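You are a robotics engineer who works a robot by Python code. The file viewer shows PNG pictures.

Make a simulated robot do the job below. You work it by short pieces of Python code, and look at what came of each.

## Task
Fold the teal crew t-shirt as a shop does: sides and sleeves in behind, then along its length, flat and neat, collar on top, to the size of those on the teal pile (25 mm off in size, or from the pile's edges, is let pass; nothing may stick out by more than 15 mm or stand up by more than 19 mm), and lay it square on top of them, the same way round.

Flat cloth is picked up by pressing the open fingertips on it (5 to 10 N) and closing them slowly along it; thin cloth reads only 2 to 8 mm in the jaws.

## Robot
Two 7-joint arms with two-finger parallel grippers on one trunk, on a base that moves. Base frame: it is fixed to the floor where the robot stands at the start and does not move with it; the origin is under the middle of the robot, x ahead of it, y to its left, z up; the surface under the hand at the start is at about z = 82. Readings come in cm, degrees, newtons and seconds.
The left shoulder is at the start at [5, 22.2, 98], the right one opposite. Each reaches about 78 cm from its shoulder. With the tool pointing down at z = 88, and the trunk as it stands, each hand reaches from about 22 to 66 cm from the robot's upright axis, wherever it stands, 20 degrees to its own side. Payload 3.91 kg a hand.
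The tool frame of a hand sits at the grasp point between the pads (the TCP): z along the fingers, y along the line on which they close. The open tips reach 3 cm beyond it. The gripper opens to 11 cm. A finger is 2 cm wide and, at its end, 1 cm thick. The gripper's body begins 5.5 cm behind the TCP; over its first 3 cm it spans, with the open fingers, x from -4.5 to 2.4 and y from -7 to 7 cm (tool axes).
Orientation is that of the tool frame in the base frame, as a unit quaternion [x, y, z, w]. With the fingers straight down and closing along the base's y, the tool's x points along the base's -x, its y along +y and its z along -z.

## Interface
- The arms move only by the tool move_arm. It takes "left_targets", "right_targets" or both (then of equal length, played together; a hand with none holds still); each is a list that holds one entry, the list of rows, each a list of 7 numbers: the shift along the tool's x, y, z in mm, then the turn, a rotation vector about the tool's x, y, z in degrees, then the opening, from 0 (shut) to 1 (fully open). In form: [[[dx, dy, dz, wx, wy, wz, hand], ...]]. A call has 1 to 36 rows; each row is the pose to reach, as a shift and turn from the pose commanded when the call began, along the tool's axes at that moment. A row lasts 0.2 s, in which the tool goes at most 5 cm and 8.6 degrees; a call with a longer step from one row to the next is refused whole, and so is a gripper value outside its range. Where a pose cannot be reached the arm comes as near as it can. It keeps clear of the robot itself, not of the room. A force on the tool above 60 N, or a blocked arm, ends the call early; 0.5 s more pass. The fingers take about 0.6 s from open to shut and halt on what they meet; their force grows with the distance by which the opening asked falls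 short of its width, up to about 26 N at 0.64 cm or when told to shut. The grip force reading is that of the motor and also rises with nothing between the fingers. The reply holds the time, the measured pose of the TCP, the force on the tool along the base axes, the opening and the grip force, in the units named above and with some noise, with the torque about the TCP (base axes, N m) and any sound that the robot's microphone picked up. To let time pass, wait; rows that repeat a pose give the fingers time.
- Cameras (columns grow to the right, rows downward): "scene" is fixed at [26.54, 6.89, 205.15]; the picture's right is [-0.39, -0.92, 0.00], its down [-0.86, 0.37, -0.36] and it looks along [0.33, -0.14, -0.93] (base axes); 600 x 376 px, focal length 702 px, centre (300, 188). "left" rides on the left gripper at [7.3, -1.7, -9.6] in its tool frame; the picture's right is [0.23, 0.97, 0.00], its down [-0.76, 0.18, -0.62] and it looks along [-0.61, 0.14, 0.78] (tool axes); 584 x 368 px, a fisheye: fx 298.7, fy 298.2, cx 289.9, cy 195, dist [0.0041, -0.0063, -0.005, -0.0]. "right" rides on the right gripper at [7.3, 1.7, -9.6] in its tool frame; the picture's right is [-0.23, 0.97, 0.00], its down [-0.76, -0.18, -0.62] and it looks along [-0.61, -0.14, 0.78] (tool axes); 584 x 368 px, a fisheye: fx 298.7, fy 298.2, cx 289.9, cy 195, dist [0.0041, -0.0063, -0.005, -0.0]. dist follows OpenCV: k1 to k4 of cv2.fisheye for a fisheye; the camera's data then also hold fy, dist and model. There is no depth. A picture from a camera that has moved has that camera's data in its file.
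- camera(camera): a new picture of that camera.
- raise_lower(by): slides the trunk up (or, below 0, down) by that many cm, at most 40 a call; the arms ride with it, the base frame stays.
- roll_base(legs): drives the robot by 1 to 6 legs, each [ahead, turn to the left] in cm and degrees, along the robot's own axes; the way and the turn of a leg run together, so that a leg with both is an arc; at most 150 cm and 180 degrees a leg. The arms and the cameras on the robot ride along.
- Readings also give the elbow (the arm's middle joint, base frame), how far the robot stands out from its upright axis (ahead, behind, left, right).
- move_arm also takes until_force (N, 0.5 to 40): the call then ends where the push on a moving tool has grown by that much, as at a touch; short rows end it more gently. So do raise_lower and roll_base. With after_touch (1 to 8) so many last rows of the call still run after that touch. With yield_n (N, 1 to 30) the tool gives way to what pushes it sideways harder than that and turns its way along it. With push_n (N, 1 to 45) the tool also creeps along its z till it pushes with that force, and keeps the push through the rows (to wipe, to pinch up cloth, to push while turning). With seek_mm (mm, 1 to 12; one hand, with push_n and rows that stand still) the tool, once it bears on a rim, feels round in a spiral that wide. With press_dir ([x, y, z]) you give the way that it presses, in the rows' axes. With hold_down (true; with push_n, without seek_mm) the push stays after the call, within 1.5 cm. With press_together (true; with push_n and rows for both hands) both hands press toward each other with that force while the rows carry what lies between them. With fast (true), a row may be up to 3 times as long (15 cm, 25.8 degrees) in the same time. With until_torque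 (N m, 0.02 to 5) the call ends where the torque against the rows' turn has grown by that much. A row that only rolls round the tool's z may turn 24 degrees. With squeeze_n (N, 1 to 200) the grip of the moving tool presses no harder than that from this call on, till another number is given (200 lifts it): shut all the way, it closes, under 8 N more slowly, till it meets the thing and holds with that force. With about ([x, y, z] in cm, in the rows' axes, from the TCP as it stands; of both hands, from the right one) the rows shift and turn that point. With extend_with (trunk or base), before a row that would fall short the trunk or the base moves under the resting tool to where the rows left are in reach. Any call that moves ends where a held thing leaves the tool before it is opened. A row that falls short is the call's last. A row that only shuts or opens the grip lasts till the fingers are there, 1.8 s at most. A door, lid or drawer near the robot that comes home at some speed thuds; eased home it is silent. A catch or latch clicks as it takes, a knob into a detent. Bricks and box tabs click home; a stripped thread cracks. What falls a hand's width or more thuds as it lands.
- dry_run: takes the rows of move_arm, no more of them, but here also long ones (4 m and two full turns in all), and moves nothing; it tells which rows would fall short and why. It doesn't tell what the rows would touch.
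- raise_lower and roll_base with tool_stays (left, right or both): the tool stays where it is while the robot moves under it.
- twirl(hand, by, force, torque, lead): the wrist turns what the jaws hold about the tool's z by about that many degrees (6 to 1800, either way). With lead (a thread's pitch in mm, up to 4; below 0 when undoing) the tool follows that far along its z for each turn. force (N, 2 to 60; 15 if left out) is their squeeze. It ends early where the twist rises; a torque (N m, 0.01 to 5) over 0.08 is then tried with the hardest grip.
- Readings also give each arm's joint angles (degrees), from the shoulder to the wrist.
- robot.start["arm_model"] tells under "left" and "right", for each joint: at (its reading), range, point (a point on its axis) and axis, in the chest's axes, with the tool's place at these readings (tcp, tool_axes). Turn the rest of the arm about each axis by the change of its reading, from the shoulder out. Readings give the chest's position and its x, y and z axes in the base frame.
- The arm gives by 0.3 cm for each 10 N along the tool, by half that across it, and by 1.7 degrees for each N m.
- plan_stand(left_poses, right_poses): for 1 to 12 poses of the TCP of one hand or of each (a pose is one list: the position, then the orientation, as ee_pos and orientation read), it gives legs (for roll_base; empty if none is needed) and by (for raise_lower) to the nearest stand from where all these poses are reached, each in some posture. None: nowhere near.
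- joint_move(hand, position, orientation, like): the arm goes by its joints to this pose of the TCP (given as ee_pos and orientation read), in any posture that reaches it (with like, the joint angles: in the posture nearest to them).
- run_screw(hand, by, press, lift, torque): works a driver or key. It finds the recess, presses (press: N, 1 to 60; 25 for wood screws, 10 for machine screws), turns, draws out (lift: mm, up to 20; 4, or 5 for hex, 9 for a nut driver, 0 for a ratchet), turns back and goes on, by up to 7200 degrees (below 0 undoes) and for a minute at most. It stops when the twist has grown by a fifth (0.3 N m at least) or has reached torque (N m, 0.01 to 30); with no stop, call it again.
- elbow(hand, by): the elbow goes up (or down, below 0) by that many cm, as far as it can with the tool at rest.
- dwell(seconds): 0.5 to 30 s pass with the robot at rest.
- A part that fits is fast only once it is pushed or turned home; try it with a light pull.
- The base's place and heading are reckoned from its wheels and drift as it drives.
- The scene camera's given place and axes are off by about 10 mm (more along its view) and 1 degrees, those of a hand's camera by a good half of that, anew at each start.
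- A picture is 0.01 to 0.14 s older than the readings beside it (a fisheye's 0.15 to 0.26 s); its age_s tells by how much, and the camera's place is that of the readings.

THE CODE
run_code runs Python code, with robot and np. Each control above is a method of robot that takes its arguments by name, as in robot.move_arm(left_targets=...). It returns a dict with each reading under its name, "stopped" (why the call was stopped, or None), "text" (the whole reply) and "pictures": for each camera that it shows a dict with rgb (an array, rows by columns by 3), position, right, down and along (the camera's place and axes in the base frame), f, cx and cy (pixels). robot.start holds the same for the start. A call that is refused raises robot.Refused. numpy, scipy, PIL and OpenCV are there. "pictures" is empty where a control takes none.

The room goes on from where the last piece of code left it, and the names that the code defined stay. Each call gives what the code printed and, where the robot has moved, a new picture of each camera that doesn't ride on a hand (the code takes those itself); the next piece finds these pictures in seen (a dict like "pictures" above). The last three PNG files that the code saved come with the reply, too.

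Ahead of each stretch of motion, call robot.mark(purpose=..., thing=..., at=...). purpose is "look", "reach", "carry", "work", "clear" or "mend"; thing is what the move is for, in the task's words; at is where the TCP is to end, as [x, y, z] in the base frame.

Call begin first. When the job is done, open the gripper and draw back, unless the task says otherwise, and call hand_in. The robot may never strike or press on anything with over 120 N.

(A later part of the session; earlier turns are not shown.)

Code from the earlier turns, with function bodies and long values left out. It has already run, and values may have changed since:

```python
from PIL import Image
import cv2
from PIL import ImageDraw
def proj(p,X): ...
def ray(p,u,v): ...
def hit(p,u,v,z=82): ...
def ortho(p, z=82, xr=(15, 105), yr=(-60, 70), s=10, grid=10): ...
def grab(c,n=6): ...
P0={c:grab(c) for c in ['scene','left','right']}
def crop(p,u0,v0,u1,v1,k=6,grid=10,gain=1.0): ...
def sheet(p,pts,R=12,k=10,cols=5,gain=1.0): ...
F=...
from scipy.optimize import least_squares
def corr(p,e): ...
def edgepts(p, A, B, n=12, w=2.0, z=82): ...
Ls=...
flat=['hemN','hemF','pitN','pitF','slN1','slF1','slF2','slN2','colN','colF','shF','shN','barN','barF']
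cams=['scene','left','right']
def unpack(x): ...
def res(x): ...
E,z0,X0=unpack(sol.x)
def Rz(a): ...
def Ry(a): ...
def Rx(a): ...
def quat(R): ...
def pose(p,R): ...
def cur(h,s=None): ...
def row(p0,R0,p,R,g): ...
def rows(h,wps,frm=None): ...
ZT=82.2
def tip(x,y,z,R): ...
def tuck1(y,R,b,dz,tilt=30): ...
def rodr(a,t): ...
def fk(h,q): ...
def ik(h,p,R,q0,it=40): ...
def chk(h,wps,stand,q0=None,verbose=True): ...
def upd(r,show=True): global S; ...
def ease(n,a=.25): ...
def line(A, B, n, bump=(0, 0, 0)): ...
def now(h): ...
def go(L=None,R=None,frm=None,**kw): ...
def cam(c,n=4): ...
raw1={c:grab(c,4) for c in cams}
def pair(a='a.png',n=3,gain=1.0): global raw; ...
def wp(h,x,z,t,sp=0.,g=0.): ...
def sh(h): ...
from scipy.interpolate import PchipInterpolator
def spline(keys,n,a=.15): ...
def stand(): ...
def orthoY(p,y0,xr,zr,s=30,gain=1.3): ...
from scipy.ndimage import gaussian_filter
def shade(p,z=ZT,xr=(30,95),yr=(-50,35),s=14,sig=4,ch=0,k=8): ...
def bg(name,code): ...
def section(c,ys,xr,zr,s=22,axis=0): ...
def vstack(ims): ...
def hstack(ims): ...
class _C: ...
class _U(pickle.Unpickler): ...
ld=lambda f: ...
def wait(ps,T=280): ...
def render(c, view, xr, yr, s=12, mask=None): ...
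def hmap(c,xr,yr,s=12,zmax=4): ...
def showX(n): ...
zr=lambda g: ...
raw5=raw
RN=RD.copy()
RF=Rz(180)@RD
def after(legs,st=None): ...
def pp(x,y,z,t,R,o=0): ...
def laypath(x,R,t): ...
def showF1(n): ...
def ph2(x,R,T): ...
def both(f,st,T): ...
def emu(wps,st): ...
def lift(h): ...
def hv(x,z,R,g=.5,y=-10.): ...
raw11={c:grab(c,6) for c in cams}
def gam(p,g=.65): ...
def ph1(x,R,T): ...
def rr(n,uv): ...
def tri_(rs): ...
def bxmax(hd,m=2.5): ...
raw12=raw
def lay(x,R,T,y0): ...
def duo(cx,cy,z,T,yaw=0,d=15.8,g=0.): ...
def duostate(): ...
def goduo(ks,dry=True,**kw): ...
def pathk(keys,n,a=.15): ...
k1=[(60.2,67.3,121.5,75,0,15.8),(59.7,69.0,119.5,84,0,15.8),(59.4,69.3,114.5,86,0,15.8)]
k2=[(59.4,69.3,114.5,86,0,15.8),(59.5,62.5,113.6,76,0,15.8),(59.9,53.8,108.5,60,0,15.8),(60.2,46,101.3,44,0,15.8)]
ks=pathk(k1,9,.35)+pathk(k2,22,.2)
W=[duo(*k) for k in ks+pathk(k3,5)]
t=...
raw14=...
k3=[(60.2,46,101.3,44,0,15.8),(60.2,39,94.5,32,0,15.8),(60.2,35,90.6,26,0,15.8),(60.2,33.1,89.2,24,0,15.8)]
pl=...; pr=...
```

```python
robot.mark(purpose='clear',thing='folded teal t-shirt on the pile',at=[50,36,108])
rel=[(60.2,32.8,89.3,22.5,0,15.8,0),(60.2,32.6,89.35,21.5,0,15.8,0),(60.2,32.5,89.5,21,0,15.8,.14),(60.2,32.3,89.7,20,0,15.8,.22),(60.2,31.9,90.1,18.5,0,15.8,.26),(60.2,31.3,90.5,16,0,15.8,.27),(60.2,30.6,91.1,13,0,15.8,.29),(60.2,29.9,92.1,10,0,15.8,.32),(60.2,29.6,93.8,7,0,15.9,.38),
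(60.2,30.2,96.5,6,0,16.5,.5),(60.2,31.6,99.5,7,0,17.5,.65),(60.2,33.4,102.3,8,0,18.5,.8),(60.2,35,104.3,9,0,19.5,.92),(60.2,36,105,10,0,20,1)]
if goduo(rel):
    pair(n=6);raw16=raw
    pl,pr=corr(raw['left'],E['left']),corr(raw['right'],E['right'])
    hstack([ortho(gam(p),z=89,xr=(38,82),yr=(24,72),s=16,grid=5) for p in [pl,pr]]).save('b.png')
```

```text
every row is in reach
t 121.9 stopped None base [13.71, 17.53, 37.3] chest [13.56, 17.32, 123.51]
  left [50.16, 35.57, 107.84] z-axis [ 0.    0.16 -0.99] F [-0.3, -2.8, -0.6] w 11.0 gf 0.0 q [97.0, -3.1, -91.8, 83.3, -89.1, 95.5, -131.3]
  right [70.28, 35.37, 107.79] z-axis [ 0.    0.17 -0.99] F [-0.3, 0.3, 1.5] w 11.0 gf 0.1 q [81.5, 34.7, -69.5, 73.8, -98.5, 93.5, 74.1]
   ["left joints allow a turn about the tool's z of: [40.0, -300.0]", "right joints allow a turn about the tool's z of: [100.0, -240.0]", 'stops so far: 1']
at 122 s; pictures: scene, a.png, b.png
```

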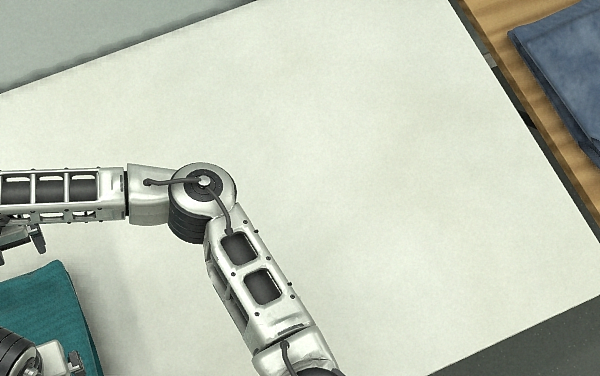

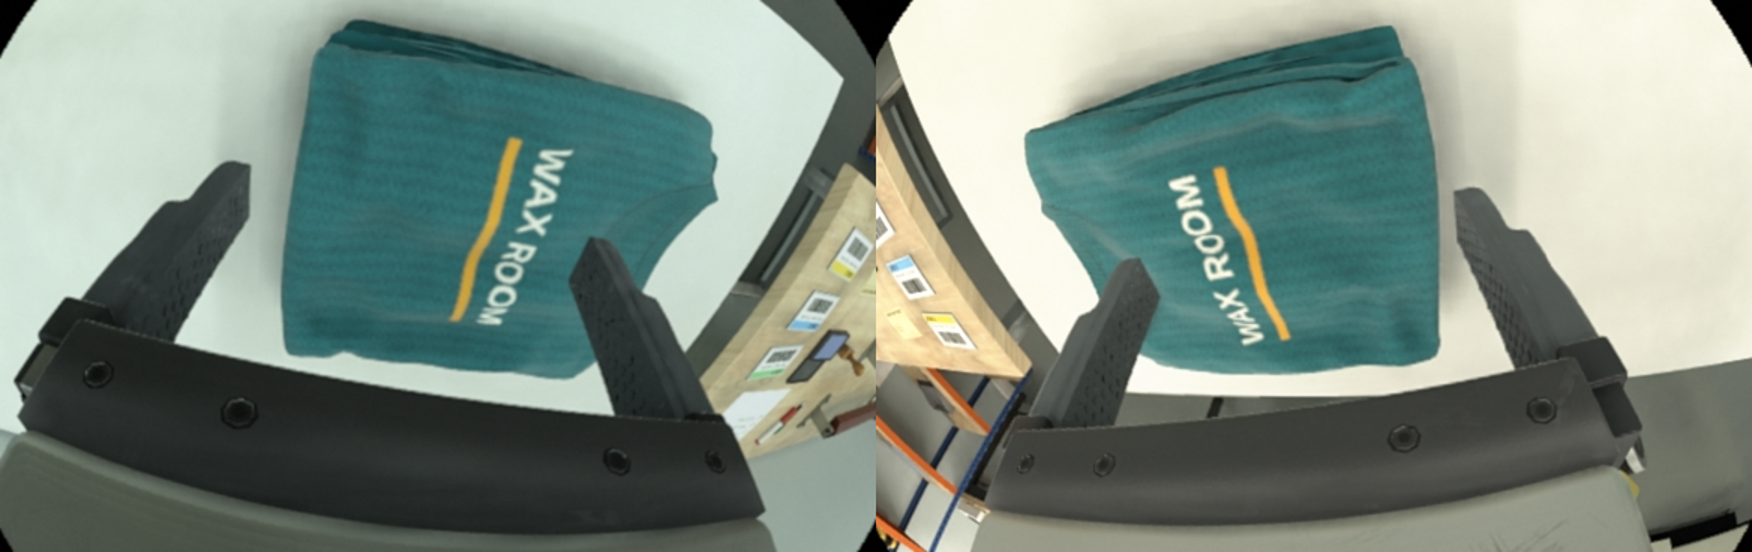

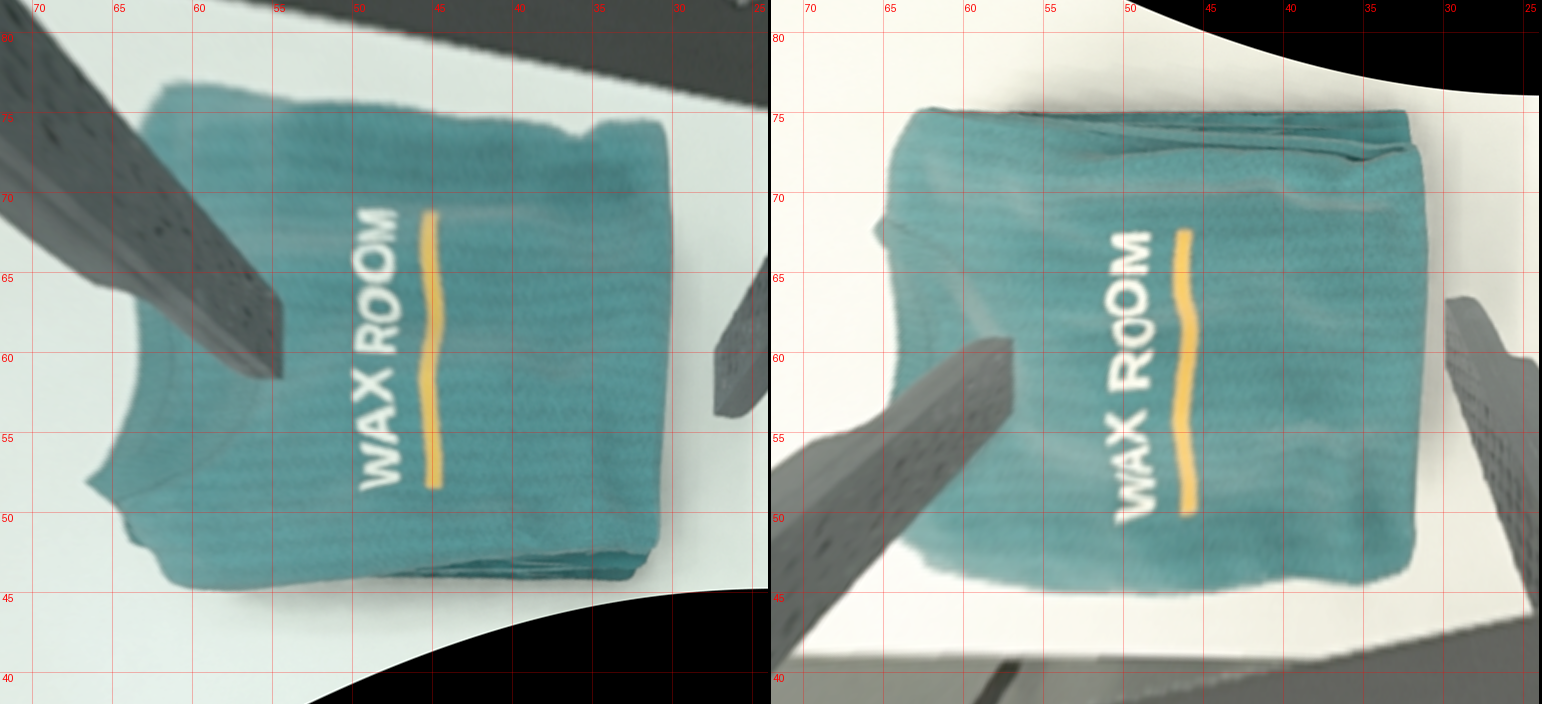

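```python
raw16={c:grab(c,16) for c in cams}
crop(gam(raw16['left'],.75),175,0,495,270,k=5).save('a.png')
crop(gam(raw16['right'],.75),85,0,405,270,k=5).save('b.png')
crop(gam(raw16['scene'],.75),0,240,130,376,k=6).save('c.png')
```

```text
at 122 s; pictures: a.png, b.png, c.png
```

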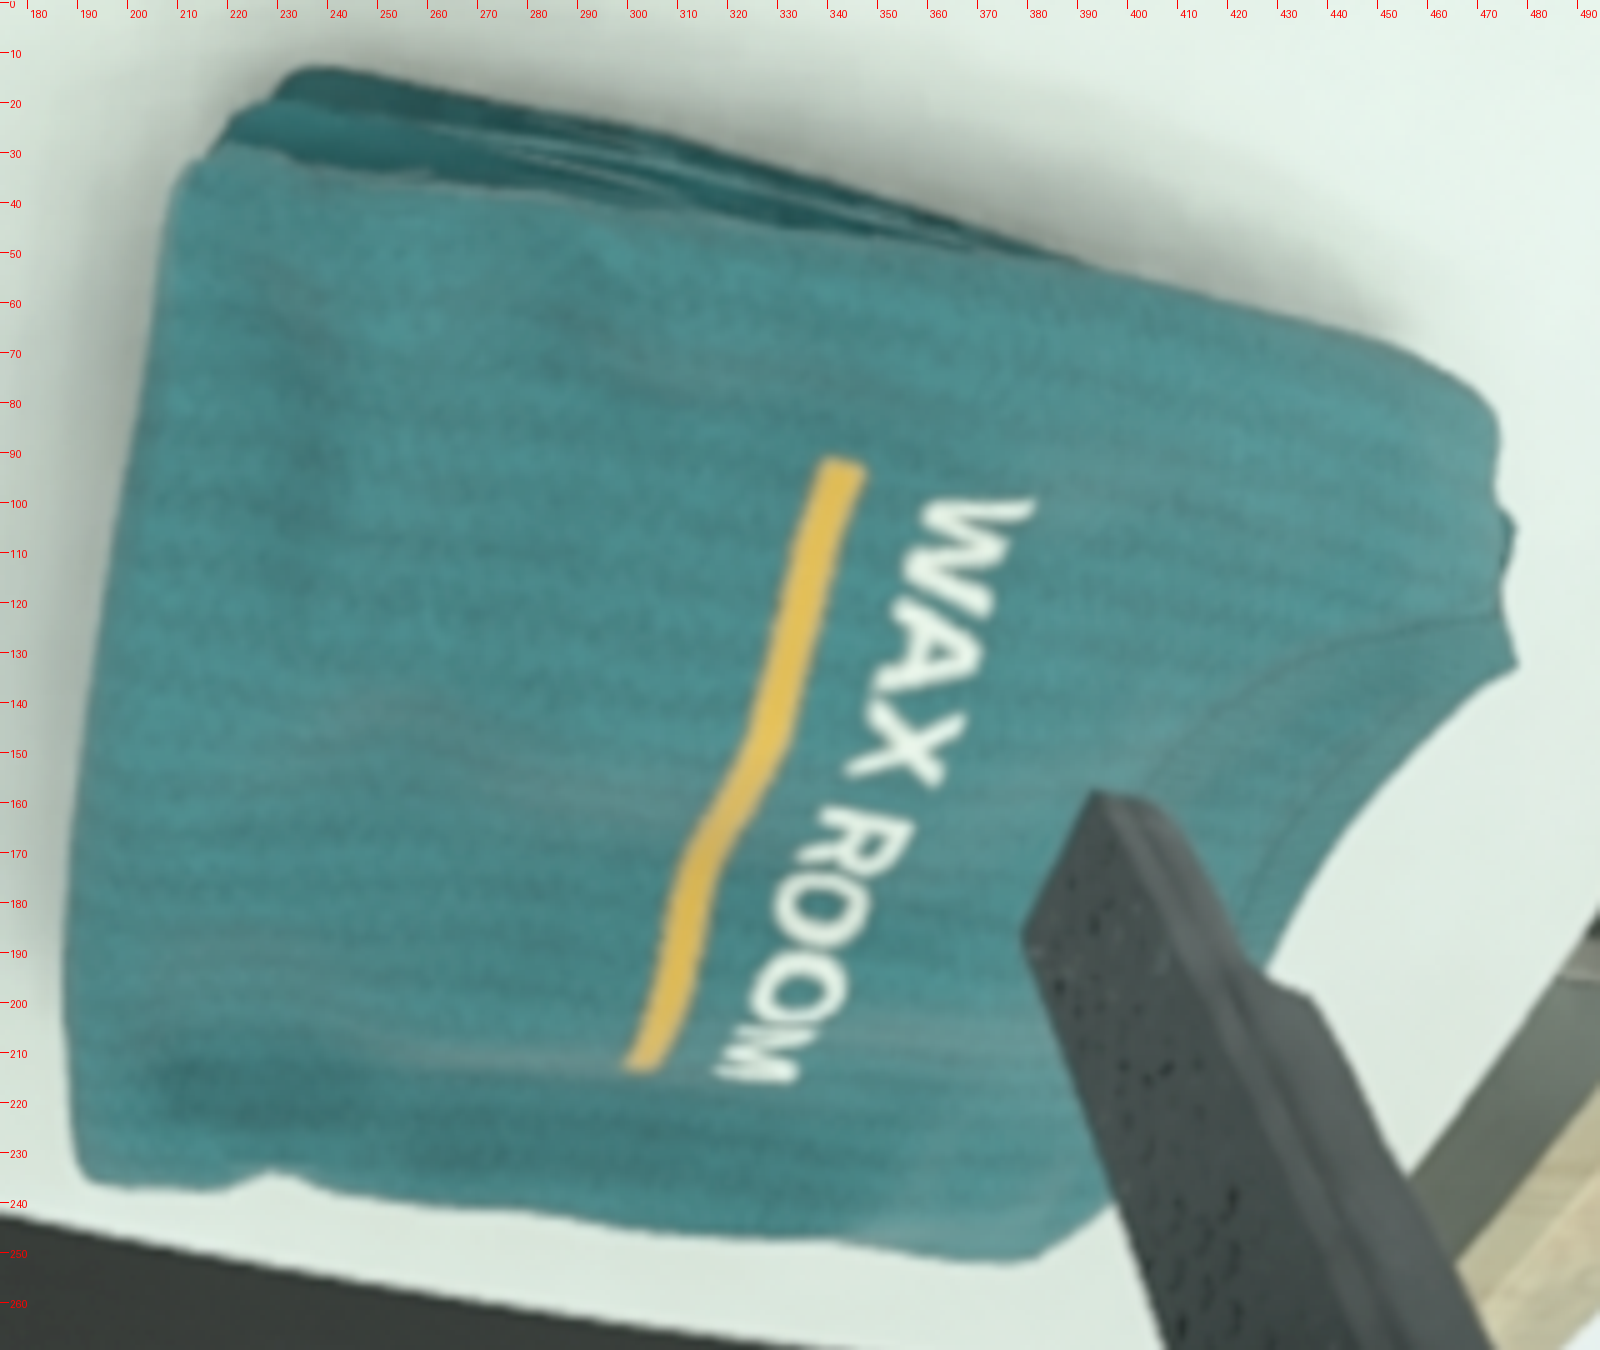

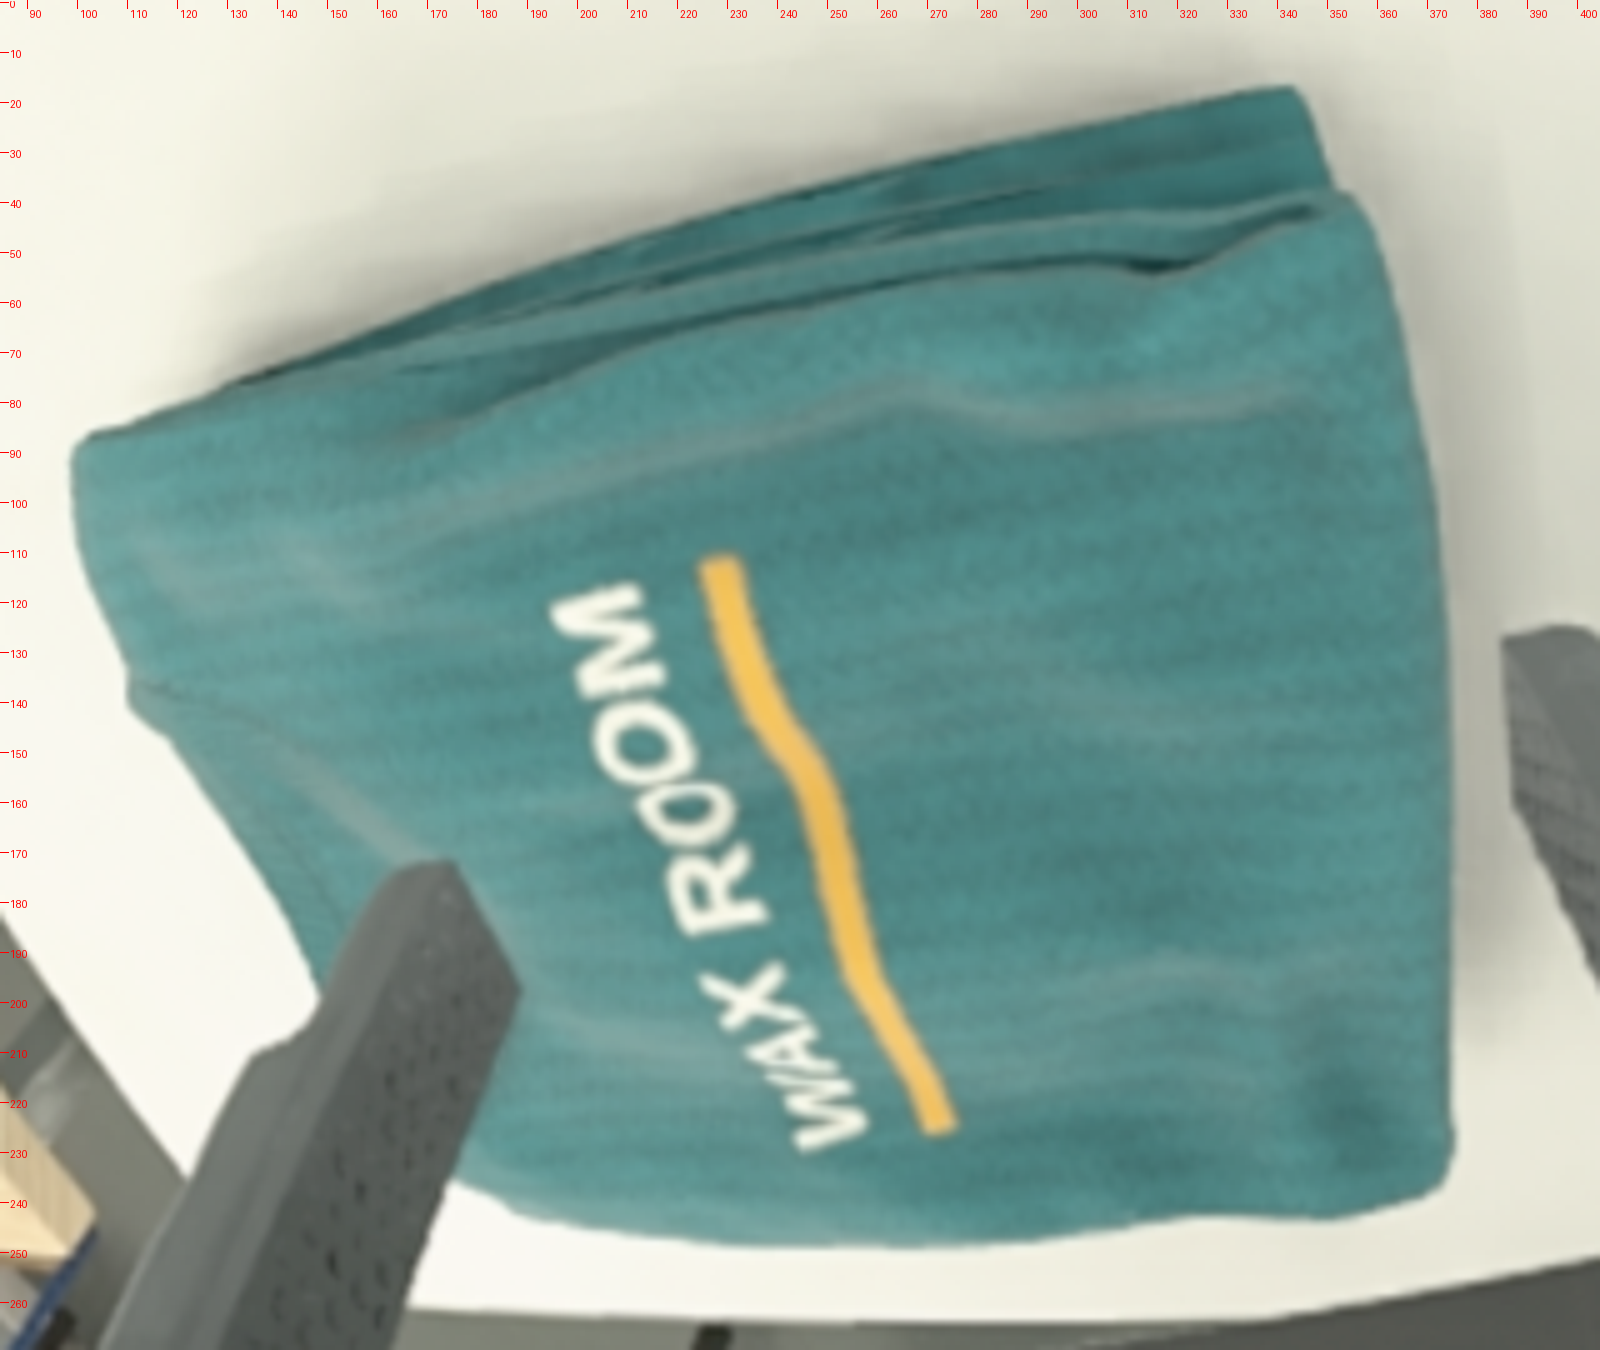

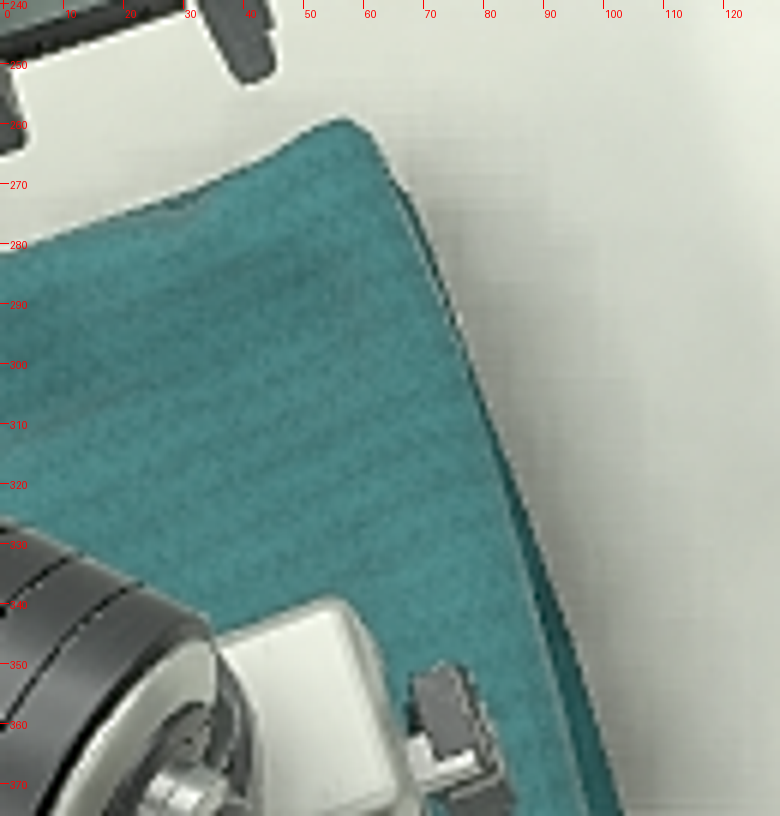

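```python
def back(p,c,x,y,z): return tuple(proj(corr(p,E[c]),np.array([x,y,z])))
OB=[]
for c in cams:
    for n,uv in F[c].items():
        if n in flat: OB.append((P0[c],c,0,n,uv,.5))
OB+=[(raw1['left'],'left',1,'colF',back(raw1['left'],'left',80.05,26.55,ZT),1),(raw1['left'],'left',1,'shN',back(raw1['left'],'left',51.2,20.65,ZT),1),(raw1['right'],'right',1,'hemN',back(raw1['right'],'right',46.6,-43.75,ZT),1)]
for rw_,c,sid,z,dd in [(raw14,'left',2,87,dict(pbN=(51.3,46.05),pbF=(69.1,46.15))),(raw14,'right',2,87,dict(pbN=(50.2,47.05),pbF=(68.8,47.35))),
  (raw11,'left',1,86.8,dict(pbN=(51.2,46.9),pbF=(69.2,47.2),pcN=(52.4,66.15),pcF=(66.8,66.35))),(raw11,'right',1,86.8,dict(pbN=(50.8,47.5),pbF=(68.9,47.9),pcN=(52.9,66.35),pcF=(67.2,66.6))),
  (raw5,'left',1,87,dict(pbN=(51.8,47.2),pbF=(69.8,47.5))),(raw12,'left',2,86.8,dict(pbF=(69.4,46.2),tabL=(31.6,83.3))),(raw12,'right',2,86.8,dict(tabL=(34.05,85.15)))]:
    for n,(x,y) in dd.items(): OB.append((rw_[c],c,sid,n,back(rw_[c],c,x,y,z),1.))
OB+=[(raw11['left'],'left',1,'tabL',(498.3,51),1),(raw11['right'],'right',1,'tabL',(136,168),1),(raw16['left'],'left',2,'tabL',(562,51.5),1)]
M16=dict(sbN=((343,91.5),(272.5,225.5)),sbF=((302.5,213.5),(228,111)),sX=((358.5,146),(234,201.5)),sO=((334.3,198),(213,148.5)),sO2=((338.6,182),(222.5,161.5)),sM=((333.5,215),(195,121.5)),sM2=((317.5,213.5),(212,117.5)),sW=((381.5,100.5),(244,228)))
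for n,(a_,b_) in M16.items(): OB+=[(raw16['left'],'left',2,n,a_,.8),(raw16['right'],'right',2,n,b_,.8)]
names=sorted({o[3] for o in OB});onT=set(flat)|{'tabL'}
def tf(p,s):
    q=dict(p);M=Rz(s[2]);c=np.array([14,10,0]);q['position']=M@(p['position']-c)+c+np.array([s[0],s[1],0])
    for k in ['right','down','along']: q[k]=M@p[k]
    return q
def un2(x): return {c:x[6*i:6*i+6] for i,c in enumerate(cams)},[np.zeros(3),x[18:21],x[21:24]],{n:x[24+3*i:27+3*i] for i,n in enumerate(names)}
def res2(x):
    E_,ST,X=un2(x);r=[]
    for c in cams:
        s=1 if c=='scene' else .55;r+=list(E_[c][:3]/(np.array([.6,.6,1.2])*s))+list(E_[c][3:]/(.6*s))
    r+=list(ST[1]/[.3,.3,.5])+list(ST[2]/[1,1,1.5])
    for p,c,sid,n,uv,sg in OB: r+=list((proj(tf(corr(p,E_[c]),ST[sid]),X[n])-uv)/sg)
    for n in onT: r.append((X[n][2]-(82.05 if n=='tabL' else 82.25))/.08)
    for (c,l),pts in Ls.items():
        q=corr(P0[c],E_[c]);A,B=(X['hemN'],X['pitN']) if l=='side' else (X['hemN'],X['hemF']);t=(B-A)/np.linalg.norm(B-A)
        for uv in pts[::2]:
            h=hit(q,uv[0],uv[1],82.25)-A;r.append((h[0]*t[1]-h[1]*t[0])/0.18)
    return np.array(r)
x0=list(np.concatenate([E[c] for c in cams]))+[0]*6
for n in names:
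    o=[o for o in OB if o[3]==n][0];x0+=list(hit(corr(o[0],E[o[1]]),*o[4],82.2 if n in onT else 88))
sol=least_squares(res2,np.array(x0),loss='soft_l1',max_nfev=25);E2,ST,X2=un2(sol.x)
print(sol.cost,len(sol.fun),E2,ST)
for n in names:
    if n not in flat: print(n,X2[n],[np.round(proj(tf(corr(p,E2[c]),ST[sid]),X2[n])-uv,1).tolist() for p,c,sid,m,uv,sg in OB if m==n])
```

```text
14.355814538483553 197 {'scene': array([-0.52,  0.02, -0.19,  0.68,  0.39,  0.6 ]), 'left': array([ 0.39,  0.15,  0.39, -0.11,  0.55, -0.46]), 'right': array([ 0.55, -0.24, -0.78, -0.02,  0.04,  0.04])} [array([0., 0., 0.]), array([0.05, 0.11, 0.04]), array([0.05, 0.28, 0.39])]
pbF [68.84 47.16 87.5 ] [[0.6, -0.0], [0.1, 0.2], [-0.2, -0.0], [-0.2, -0.2], [0.2, -0.6], [-0.1, 0.3]]
pbN [51.03 46.71 87.65] [[-0.6, -0.1], [-0.6, 0.0], [0.0, 0.1], [-0.6, -0.2], [0.4, -0.1]]
pcF [67.   67.38 86.39] [[-0.3, -0.2], [-0.3, 0.1]]
pcN [52.48 67.11 86.38] [[-0.3, -0.1], [-0.3, 0.1]]
sM [67.4  50.04 90.23] [[0.1, 0.0], [0.1, -0.0]]
sM2 [67.43 47.81 90.14] [[0.4, 0.2], [0.3, -0.1]]
sO [63.99 48.74 90.87] [[0.3, 0.1], [0.3, -0.1]]
sO2 [61.82 48.58 90.4 ] [[-0.3, -0.1], [-0.3, 0.1]]
sW [50.74 49.57 90.5 ] [[-0.2, -0.1], [-0.2, 0.1]]
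sX [56.23 48.78 91.13] [[0.2, 0.1], [0.3, -0.1]]
sbF [67.75 45.82 89.97] [[0.1, 0.0], [0.1, -0.0]]
sbN [50.88 45.25 90.29] [[0.3, 0.1], [0.4, -0.1]]
tabL [30.75 89.38 82.05] [[-0.2, -0.0], [-0.2, 0.3], [0.1, -0.1], [-0.5, 1.0], [-0.7, 0.2]]
at 122 s; pictures: none, as the robot has not moved
```

```python
E=E2
from scipy.ndimage import uniform_filter,median_filter,minimum_filter
def oimg(p,Z,xr,yr,s):
    H=int((xr[1]-xr[0])*s);W=int((yr[1]-yr[0])*s);xs=xr[1]-(np.arange(H)+.5)/s; ys=yr[1]-(np.arange(W)+.5)/s
    X=np.stack([xs[:,None]+0*ys[None],ys[None]+0*xs[:,None],Z+np.zeros((H,W))],-1);uv=proj(p,X).astype(np.float32)
    return cv2.remap(p['rgbf'] if 'rgbf' in p else p['rgb'].astype(np.float32),uv[...,0],uv[...,1],cv2.INTER_CUBIC)
def grabf(c,n=16):
    rs=[robot.camera(camera=c)['pictures'][c] for i in range(n)];p=dict(rs[-1]);p['rgbf']=np.mean([r['rgb'].astype(np.float32) for r in rs],0);p['rgb']=p['rgbf'].round().astype(np.uint8);return p
def sgm(C,P1=.03,P2=.9):
    def one(C):
        L=C.copy()
        for i in range(1,C.shape[1]):
            p=L[:,i-1];m=p.min(0);a=np.minimum(p,m+P2)
            for k in (1,2,3):
                a[k:]=np.minimum(a[k:],p[:-k]+P1*k*k);a[:-k]=np.minimum(a[:-k],p[k:]+P1*k*k)
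            L[:,i]+=a-m
        return L
    T=lambda A:A.transpose(0,2,1)
    return one(C)+one(C[:,::-1])[:,::-1]+T(one(T(C)))+T(one(T(C)[:,::-1])[:,::-1])
XR,YR,SS=(42,79),(27,71),8
def stereo(ps,zs=np.arange(86.5,93.5,.08),win=7,pairs=None):
    Cs=[];pairs=pairs or [(i,j) for i in range(len(ps)) for j in range(i)]
    for z in zs:
        Fs=[];Ms=[]
        for p in ps:
            a=oimg(p,z,XR,YR,SS);m=((a[...,1]-a[...,0])>22)|((a[...,0]-a[...,2])>40);g=np.log(np.maximum(a[...,1],5));g=gaussian_filter(g,.9)-gaussian_filter(g,3.5)
            m=gaussian_filter(m*1.,5)>.5;Fs.append(g/np.sqrt(gaussian_filter(g*g,4)+2e-6));Ms.append(m)
        num=0;den=0
        for i,j in pairs:
            w=Ms[i]&Ms[j];num=num+w*gaussian_filter(Fs[i]*Fs[j],win/2);den=den+w
        Cs.append(1-num/np.maximum(den,1))
    C=np.array(Cs,np.float32);A=sgm(C,.15,6);k=A.argmin(0);Z=median_filter(zs[k],5);q=1-np.take_along_axis(C,k[None],0)[0]
    return Z,q
def showZ(Z,q,ps,z0=87,z1=92,k=2,thr=.25):
    col=cv2.applyColorMap((np.clip((Z-z0)/(z1-z0),0,1)*255).astype(np.uint8),cv2.COLORMAP_TURBO)[...,::-1].copy();col[q<thr]=(col[q<thr]*.25+180).astype(np.uint8)
    im=Image.fromarray(col).resize((col.shape[1]*k,col.shape[0]*k));d=ImageDraw.Draw(im)
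    for x in range(45,79,3):
        for y in range(30,71,3):
            i,j=int((XR[1]-x)*SS),int((YR[1]-y)*SS)
            if q[i,j]>=thr: d.text((j*k-10,i*k-5),'%.1f'%(Z[i,j]-80),fill='black')
    for x in range(45,79,5): d.text((0,(XR[1]-x)*SS*k-5),str(x),fill='red')
    for y in range(30,71,5): d.text(((YR[1]-y)*SS*k-5,0),str(y),fill='red')
    return im
ps=[corr(grabf(c),E[c]) for c in ['left','right']];ps16=ps
Z,q=stereo(ps);Z16,q16=Z,q
hstack([showZ(Z,q,ps),Image.fromarray(np.clip(sum(oimg(p,Z,XR,YR,SS) for p in ps)/2*1.3,0,255).astype(np.uint8)).resize((704,592))]).save('a.png')
print(np.percentile(Z[q>.4],[5,25,50,75,95,99]),(q>.4).mean())
```

```text
[86.82 88.26 89.78 90.34 91.22 92.98] 0.44558123464373467
at 122 s; pictures: a.png
```

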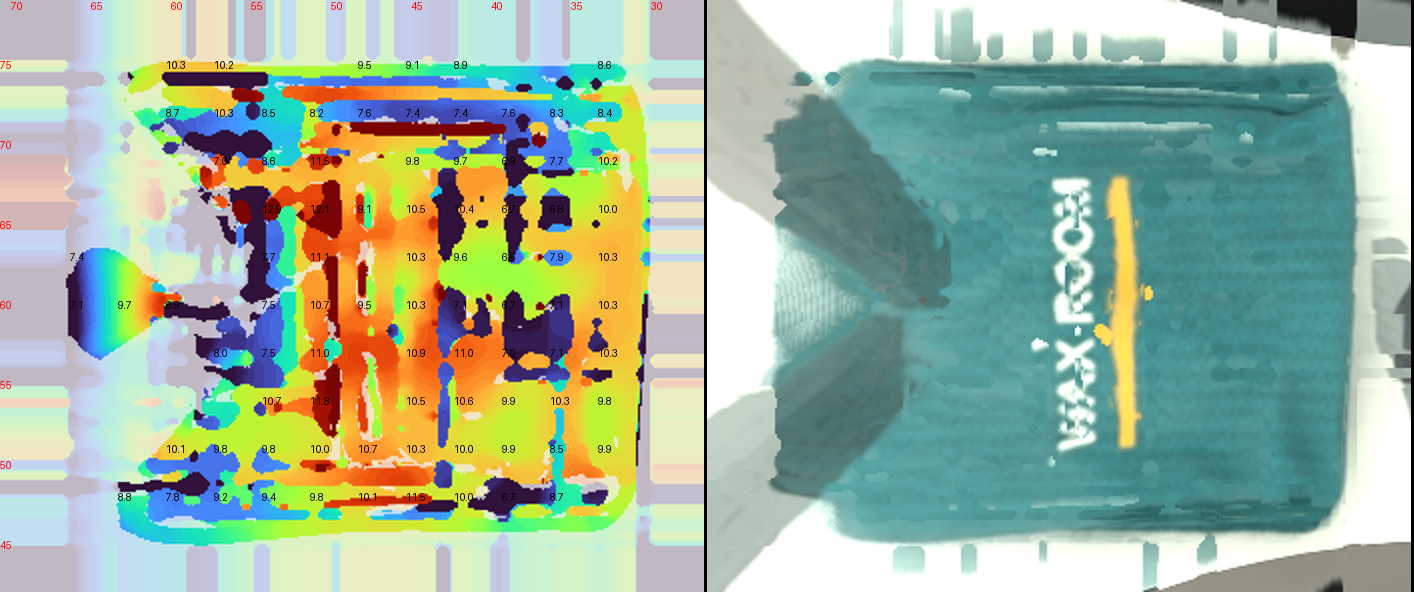

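```python
from scipy.ndimage import binary_erosion,binary_closing,binary_opening
def prep(p):
    a=p['rgbf'] if 'rgbf' in p else p['rgb'].astype(np.float32)
    teal=binary_erosion(binary_opening((a[...,1]>1.35*a[...,0]),iterations=2),iterations=2)
    prt=binary_closing(teal,iterations=12)&~teal
    q=dict(p);q['rgbf']=np.dstack([np.log(np.maximum(a[...,1]+a[...,2],5)),teal*1.,prt*1.]).astype(np.float32);return q
def stereo2(ps,zs=np.arange(87,92.6,.08),P1=.5,P2=25,win=4.5):
    qs=[prep(p) for p in ps];Cs=[];Vs=[];pairs=[(i,j) for i in range(len(ps)) for j in range(i)]
    for z in zs:
        Fs=[]
        for p in qs:
            a=oimg(p,z,XR,YR,SS);m=(a[...,1]>.7)*1.;g=a[...,0];G=lambda v,s:gaussian_filter(v*m,s)/np.maximum(gaussian_filter(m,s),.02)
            b=(G(g,.8)-G(g,3.))*m;n=(b-G(b,(.01,7)))*m
            pm=gaussian_filter(a[...,2],1)>.9;pp_=(gaussian_filter(g,1)-gaussian_filter(g,3))*pm
            N=lambda v,e:v/np.sqrt(gaussian_filter(v*v,4)+e)
            Fs.append((N(b,3e-6),N(n,2e-6),N(pp_,2e-3),(a[...,1]+a[...,2])>.5))
        num=0;den=0
        for i,j in pairs:
            w=Fs[i][3]&Fs[j][3];num=num+w*gaussian_filter(.35*Fs[i][0]*Fs[j][0]+.65*Fs[i][1]*Fs[j][1]+Fs[i][2]*Fs[j][2],win);den=den+w
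        Cs.append(1-num/np.maximum(den,1));Vs.append(den>0)
    C=np.array(Cs,np.float32);A=sgm(C,P1,P2);k=A.argmin(0);Z=gaussian_filter(zs[k],1.5);q=(1-np.take_along_axis(C,k[None],0)[0])*np.take_along_axis(np.array(Vs),k[None],0)[0]
    return Z,q
Z,q=stereo2(ps16);Z16,q16=Z,q
hstack([showZ(Z,q,ps,88,91.5,thr=.2),Image.fromarray(np.clip(sum(oimg(p,Z,XR,YR,SS) for p in ps)/2*1.3,0,255).astype(np.uint8)).resize((704,592))]).save('a.png')
print(np.percentile(Z[q>.3],[5,25,50,75,95,99,100]),(q>.3).mean())
hstack([ortho(gam(p),z=88.8,xr=(41,79),yr=(27,71),s=18,grid=2) for p in ps16]).save('b.png');print([p['position'] for p in ps16])
```

```text
[89.5  89.93 90.28 90.6  91.08 91.16 91.85] 0.30998541154791154
[array([ 43.03,  32.84, 116.86]), array([ 78.08,  31.25, 117.22])]
at 122 s; pictures: a.png, b.png
```

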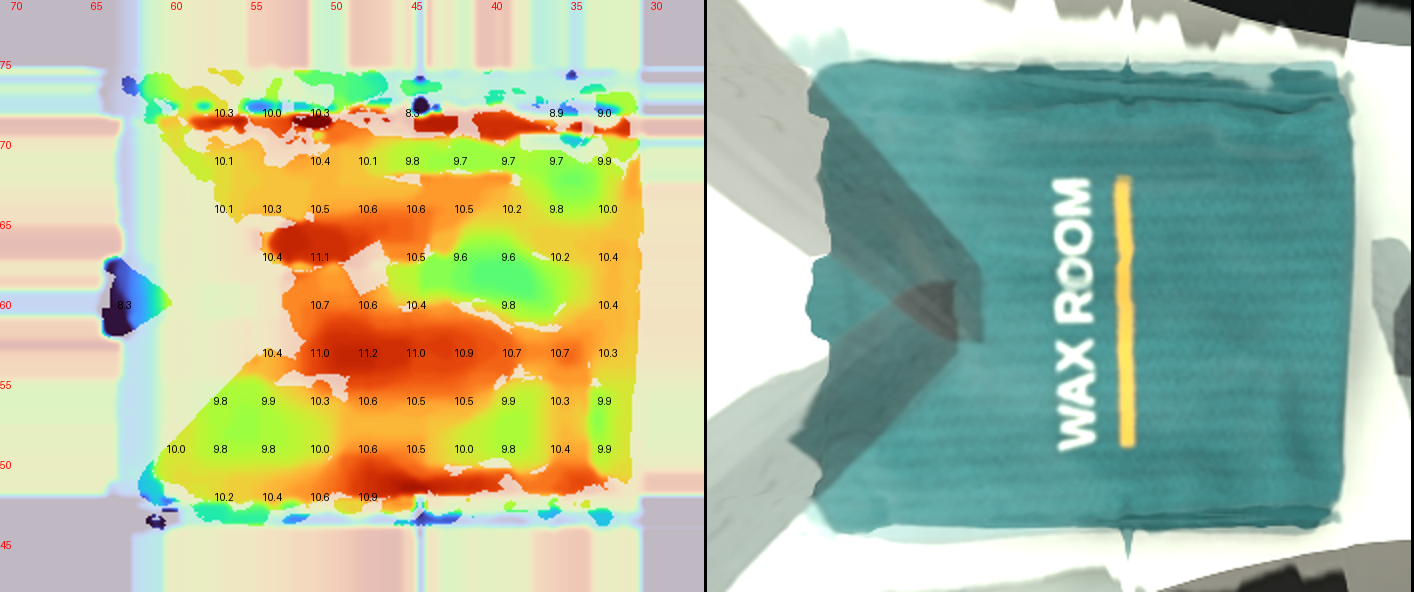

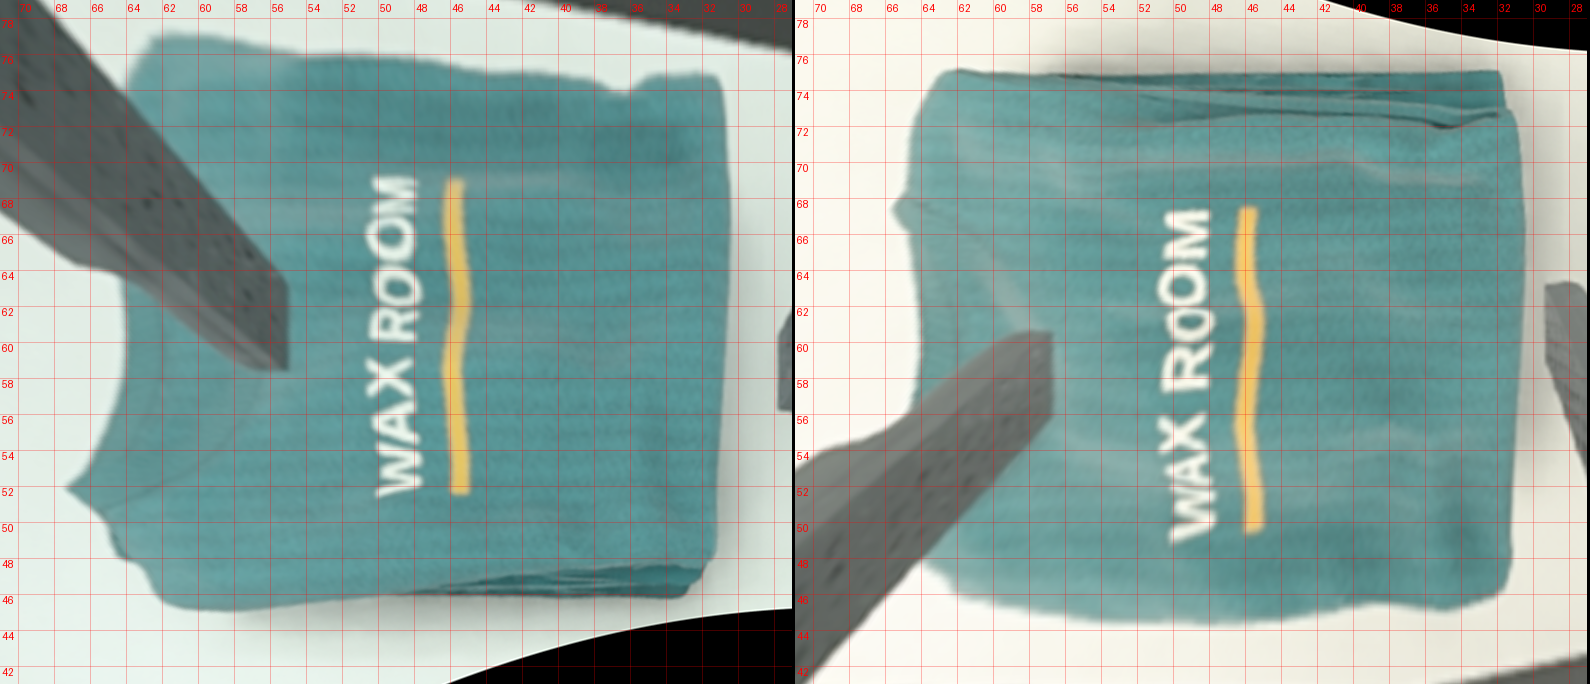

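```python
robot.mark(purpose='reach',thing='near shoulder edge of the folded t-shirt',at=[43.5,57.5,91.4])
def tp(x,y,z,ty=0,tx=0,g=.45,R=RN): M=Rx(tx)@Ry(ty)@R;return (tip(x,y,z,M),M,g)
print(tp(0,0,0,15)[1][:,2])
Lw=line(now('left'),tp(42.5,57.5,97,12),10);Rw=line(now('right'),tp(70,46,104.5,0,27,1.,RF),10)
chk('left',[Lw[-1],tp(42.7,57.5,88.6,15),tp(46.8,57.5,88.4,15)],stand());chk('right',[Rw[-1]],stand())
t=robot.dry_run(left_targets=rows('left',Lw),right_targets=rows('right',Rw))['text'];print(t)
if 'every row' in t:
    go(Lw,Rw);pair(n=2)
    ps17=[corr(grabf(c),E[c]) for c in ['left','right']]
    Z,q=stereo2(ps16+ps17);Z17,q17=Z,q
    hstack([showZ(Z,q,ps,88,91.5,thr=.2),ortho(gam(ps17[1]),z=88.8,xr=(42,79),yr=(27,71),s=16,grid=2)]).save('b.png')
    crop(gam(ps17[0],.75),60,0,560,260,k=3).save('c.png')
```

```text
[-0.26  0.   -0.97]
l [43.12 57.5  99.93] [  90.   26.  -99.   80.  -85.   92. -164.] err 0.0 elb [ 19.  64. 123.] mg 8 j7
l [43.48 57.5  91.5 ] [  81.   20. -103.   70.  -89.   87. -167.] err 0.0 elb [ 21.  62. 119.] mg 5 j7
l [47.58 57.5  91.3 ] [  80.   11. -101.   54.  -89.   89. -172.] err 0.0 elb [ 25.  59. 118.] mg 0 j7
r [ 70.    44.64 107.17] [  78.   27.  -66.   66. -100.   77.   72.] err 0.0 elb [ 60.  10. 119.] mg 38 j6
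every row is in reach
t 124.4 stopped None base [13.72, 17.53, 37.3] chest [13.56, 17.32, 123.51]
  left [43.07, 57.51, 100.04] z-axis [-0.21  0.   -0.98] F [-0.9, -0.8, 1.1] w 5.12 gf 0.1 q [87.8, 26.6, -95.9, 80.3, -87.4, 94.3, -163.3]
  right [70.05, 44.64, 107.12] z-axis [-0.    0.45 -0.89] F [0.3, -0.1, 1.6] w 11.0 gf 0.0 q [77.8, 26.4, -65.5, 65.5, -99.7, 76.6, 71.8]
   ["left joints allow a turn about the tool's z of: [0.0, -330.0]", "right joints allow a turn about the tool's z of: [100.0, -240.0]", 'stops so far: 1']
at 124 s; pictures: scene, a.png, b.png, c.png
```

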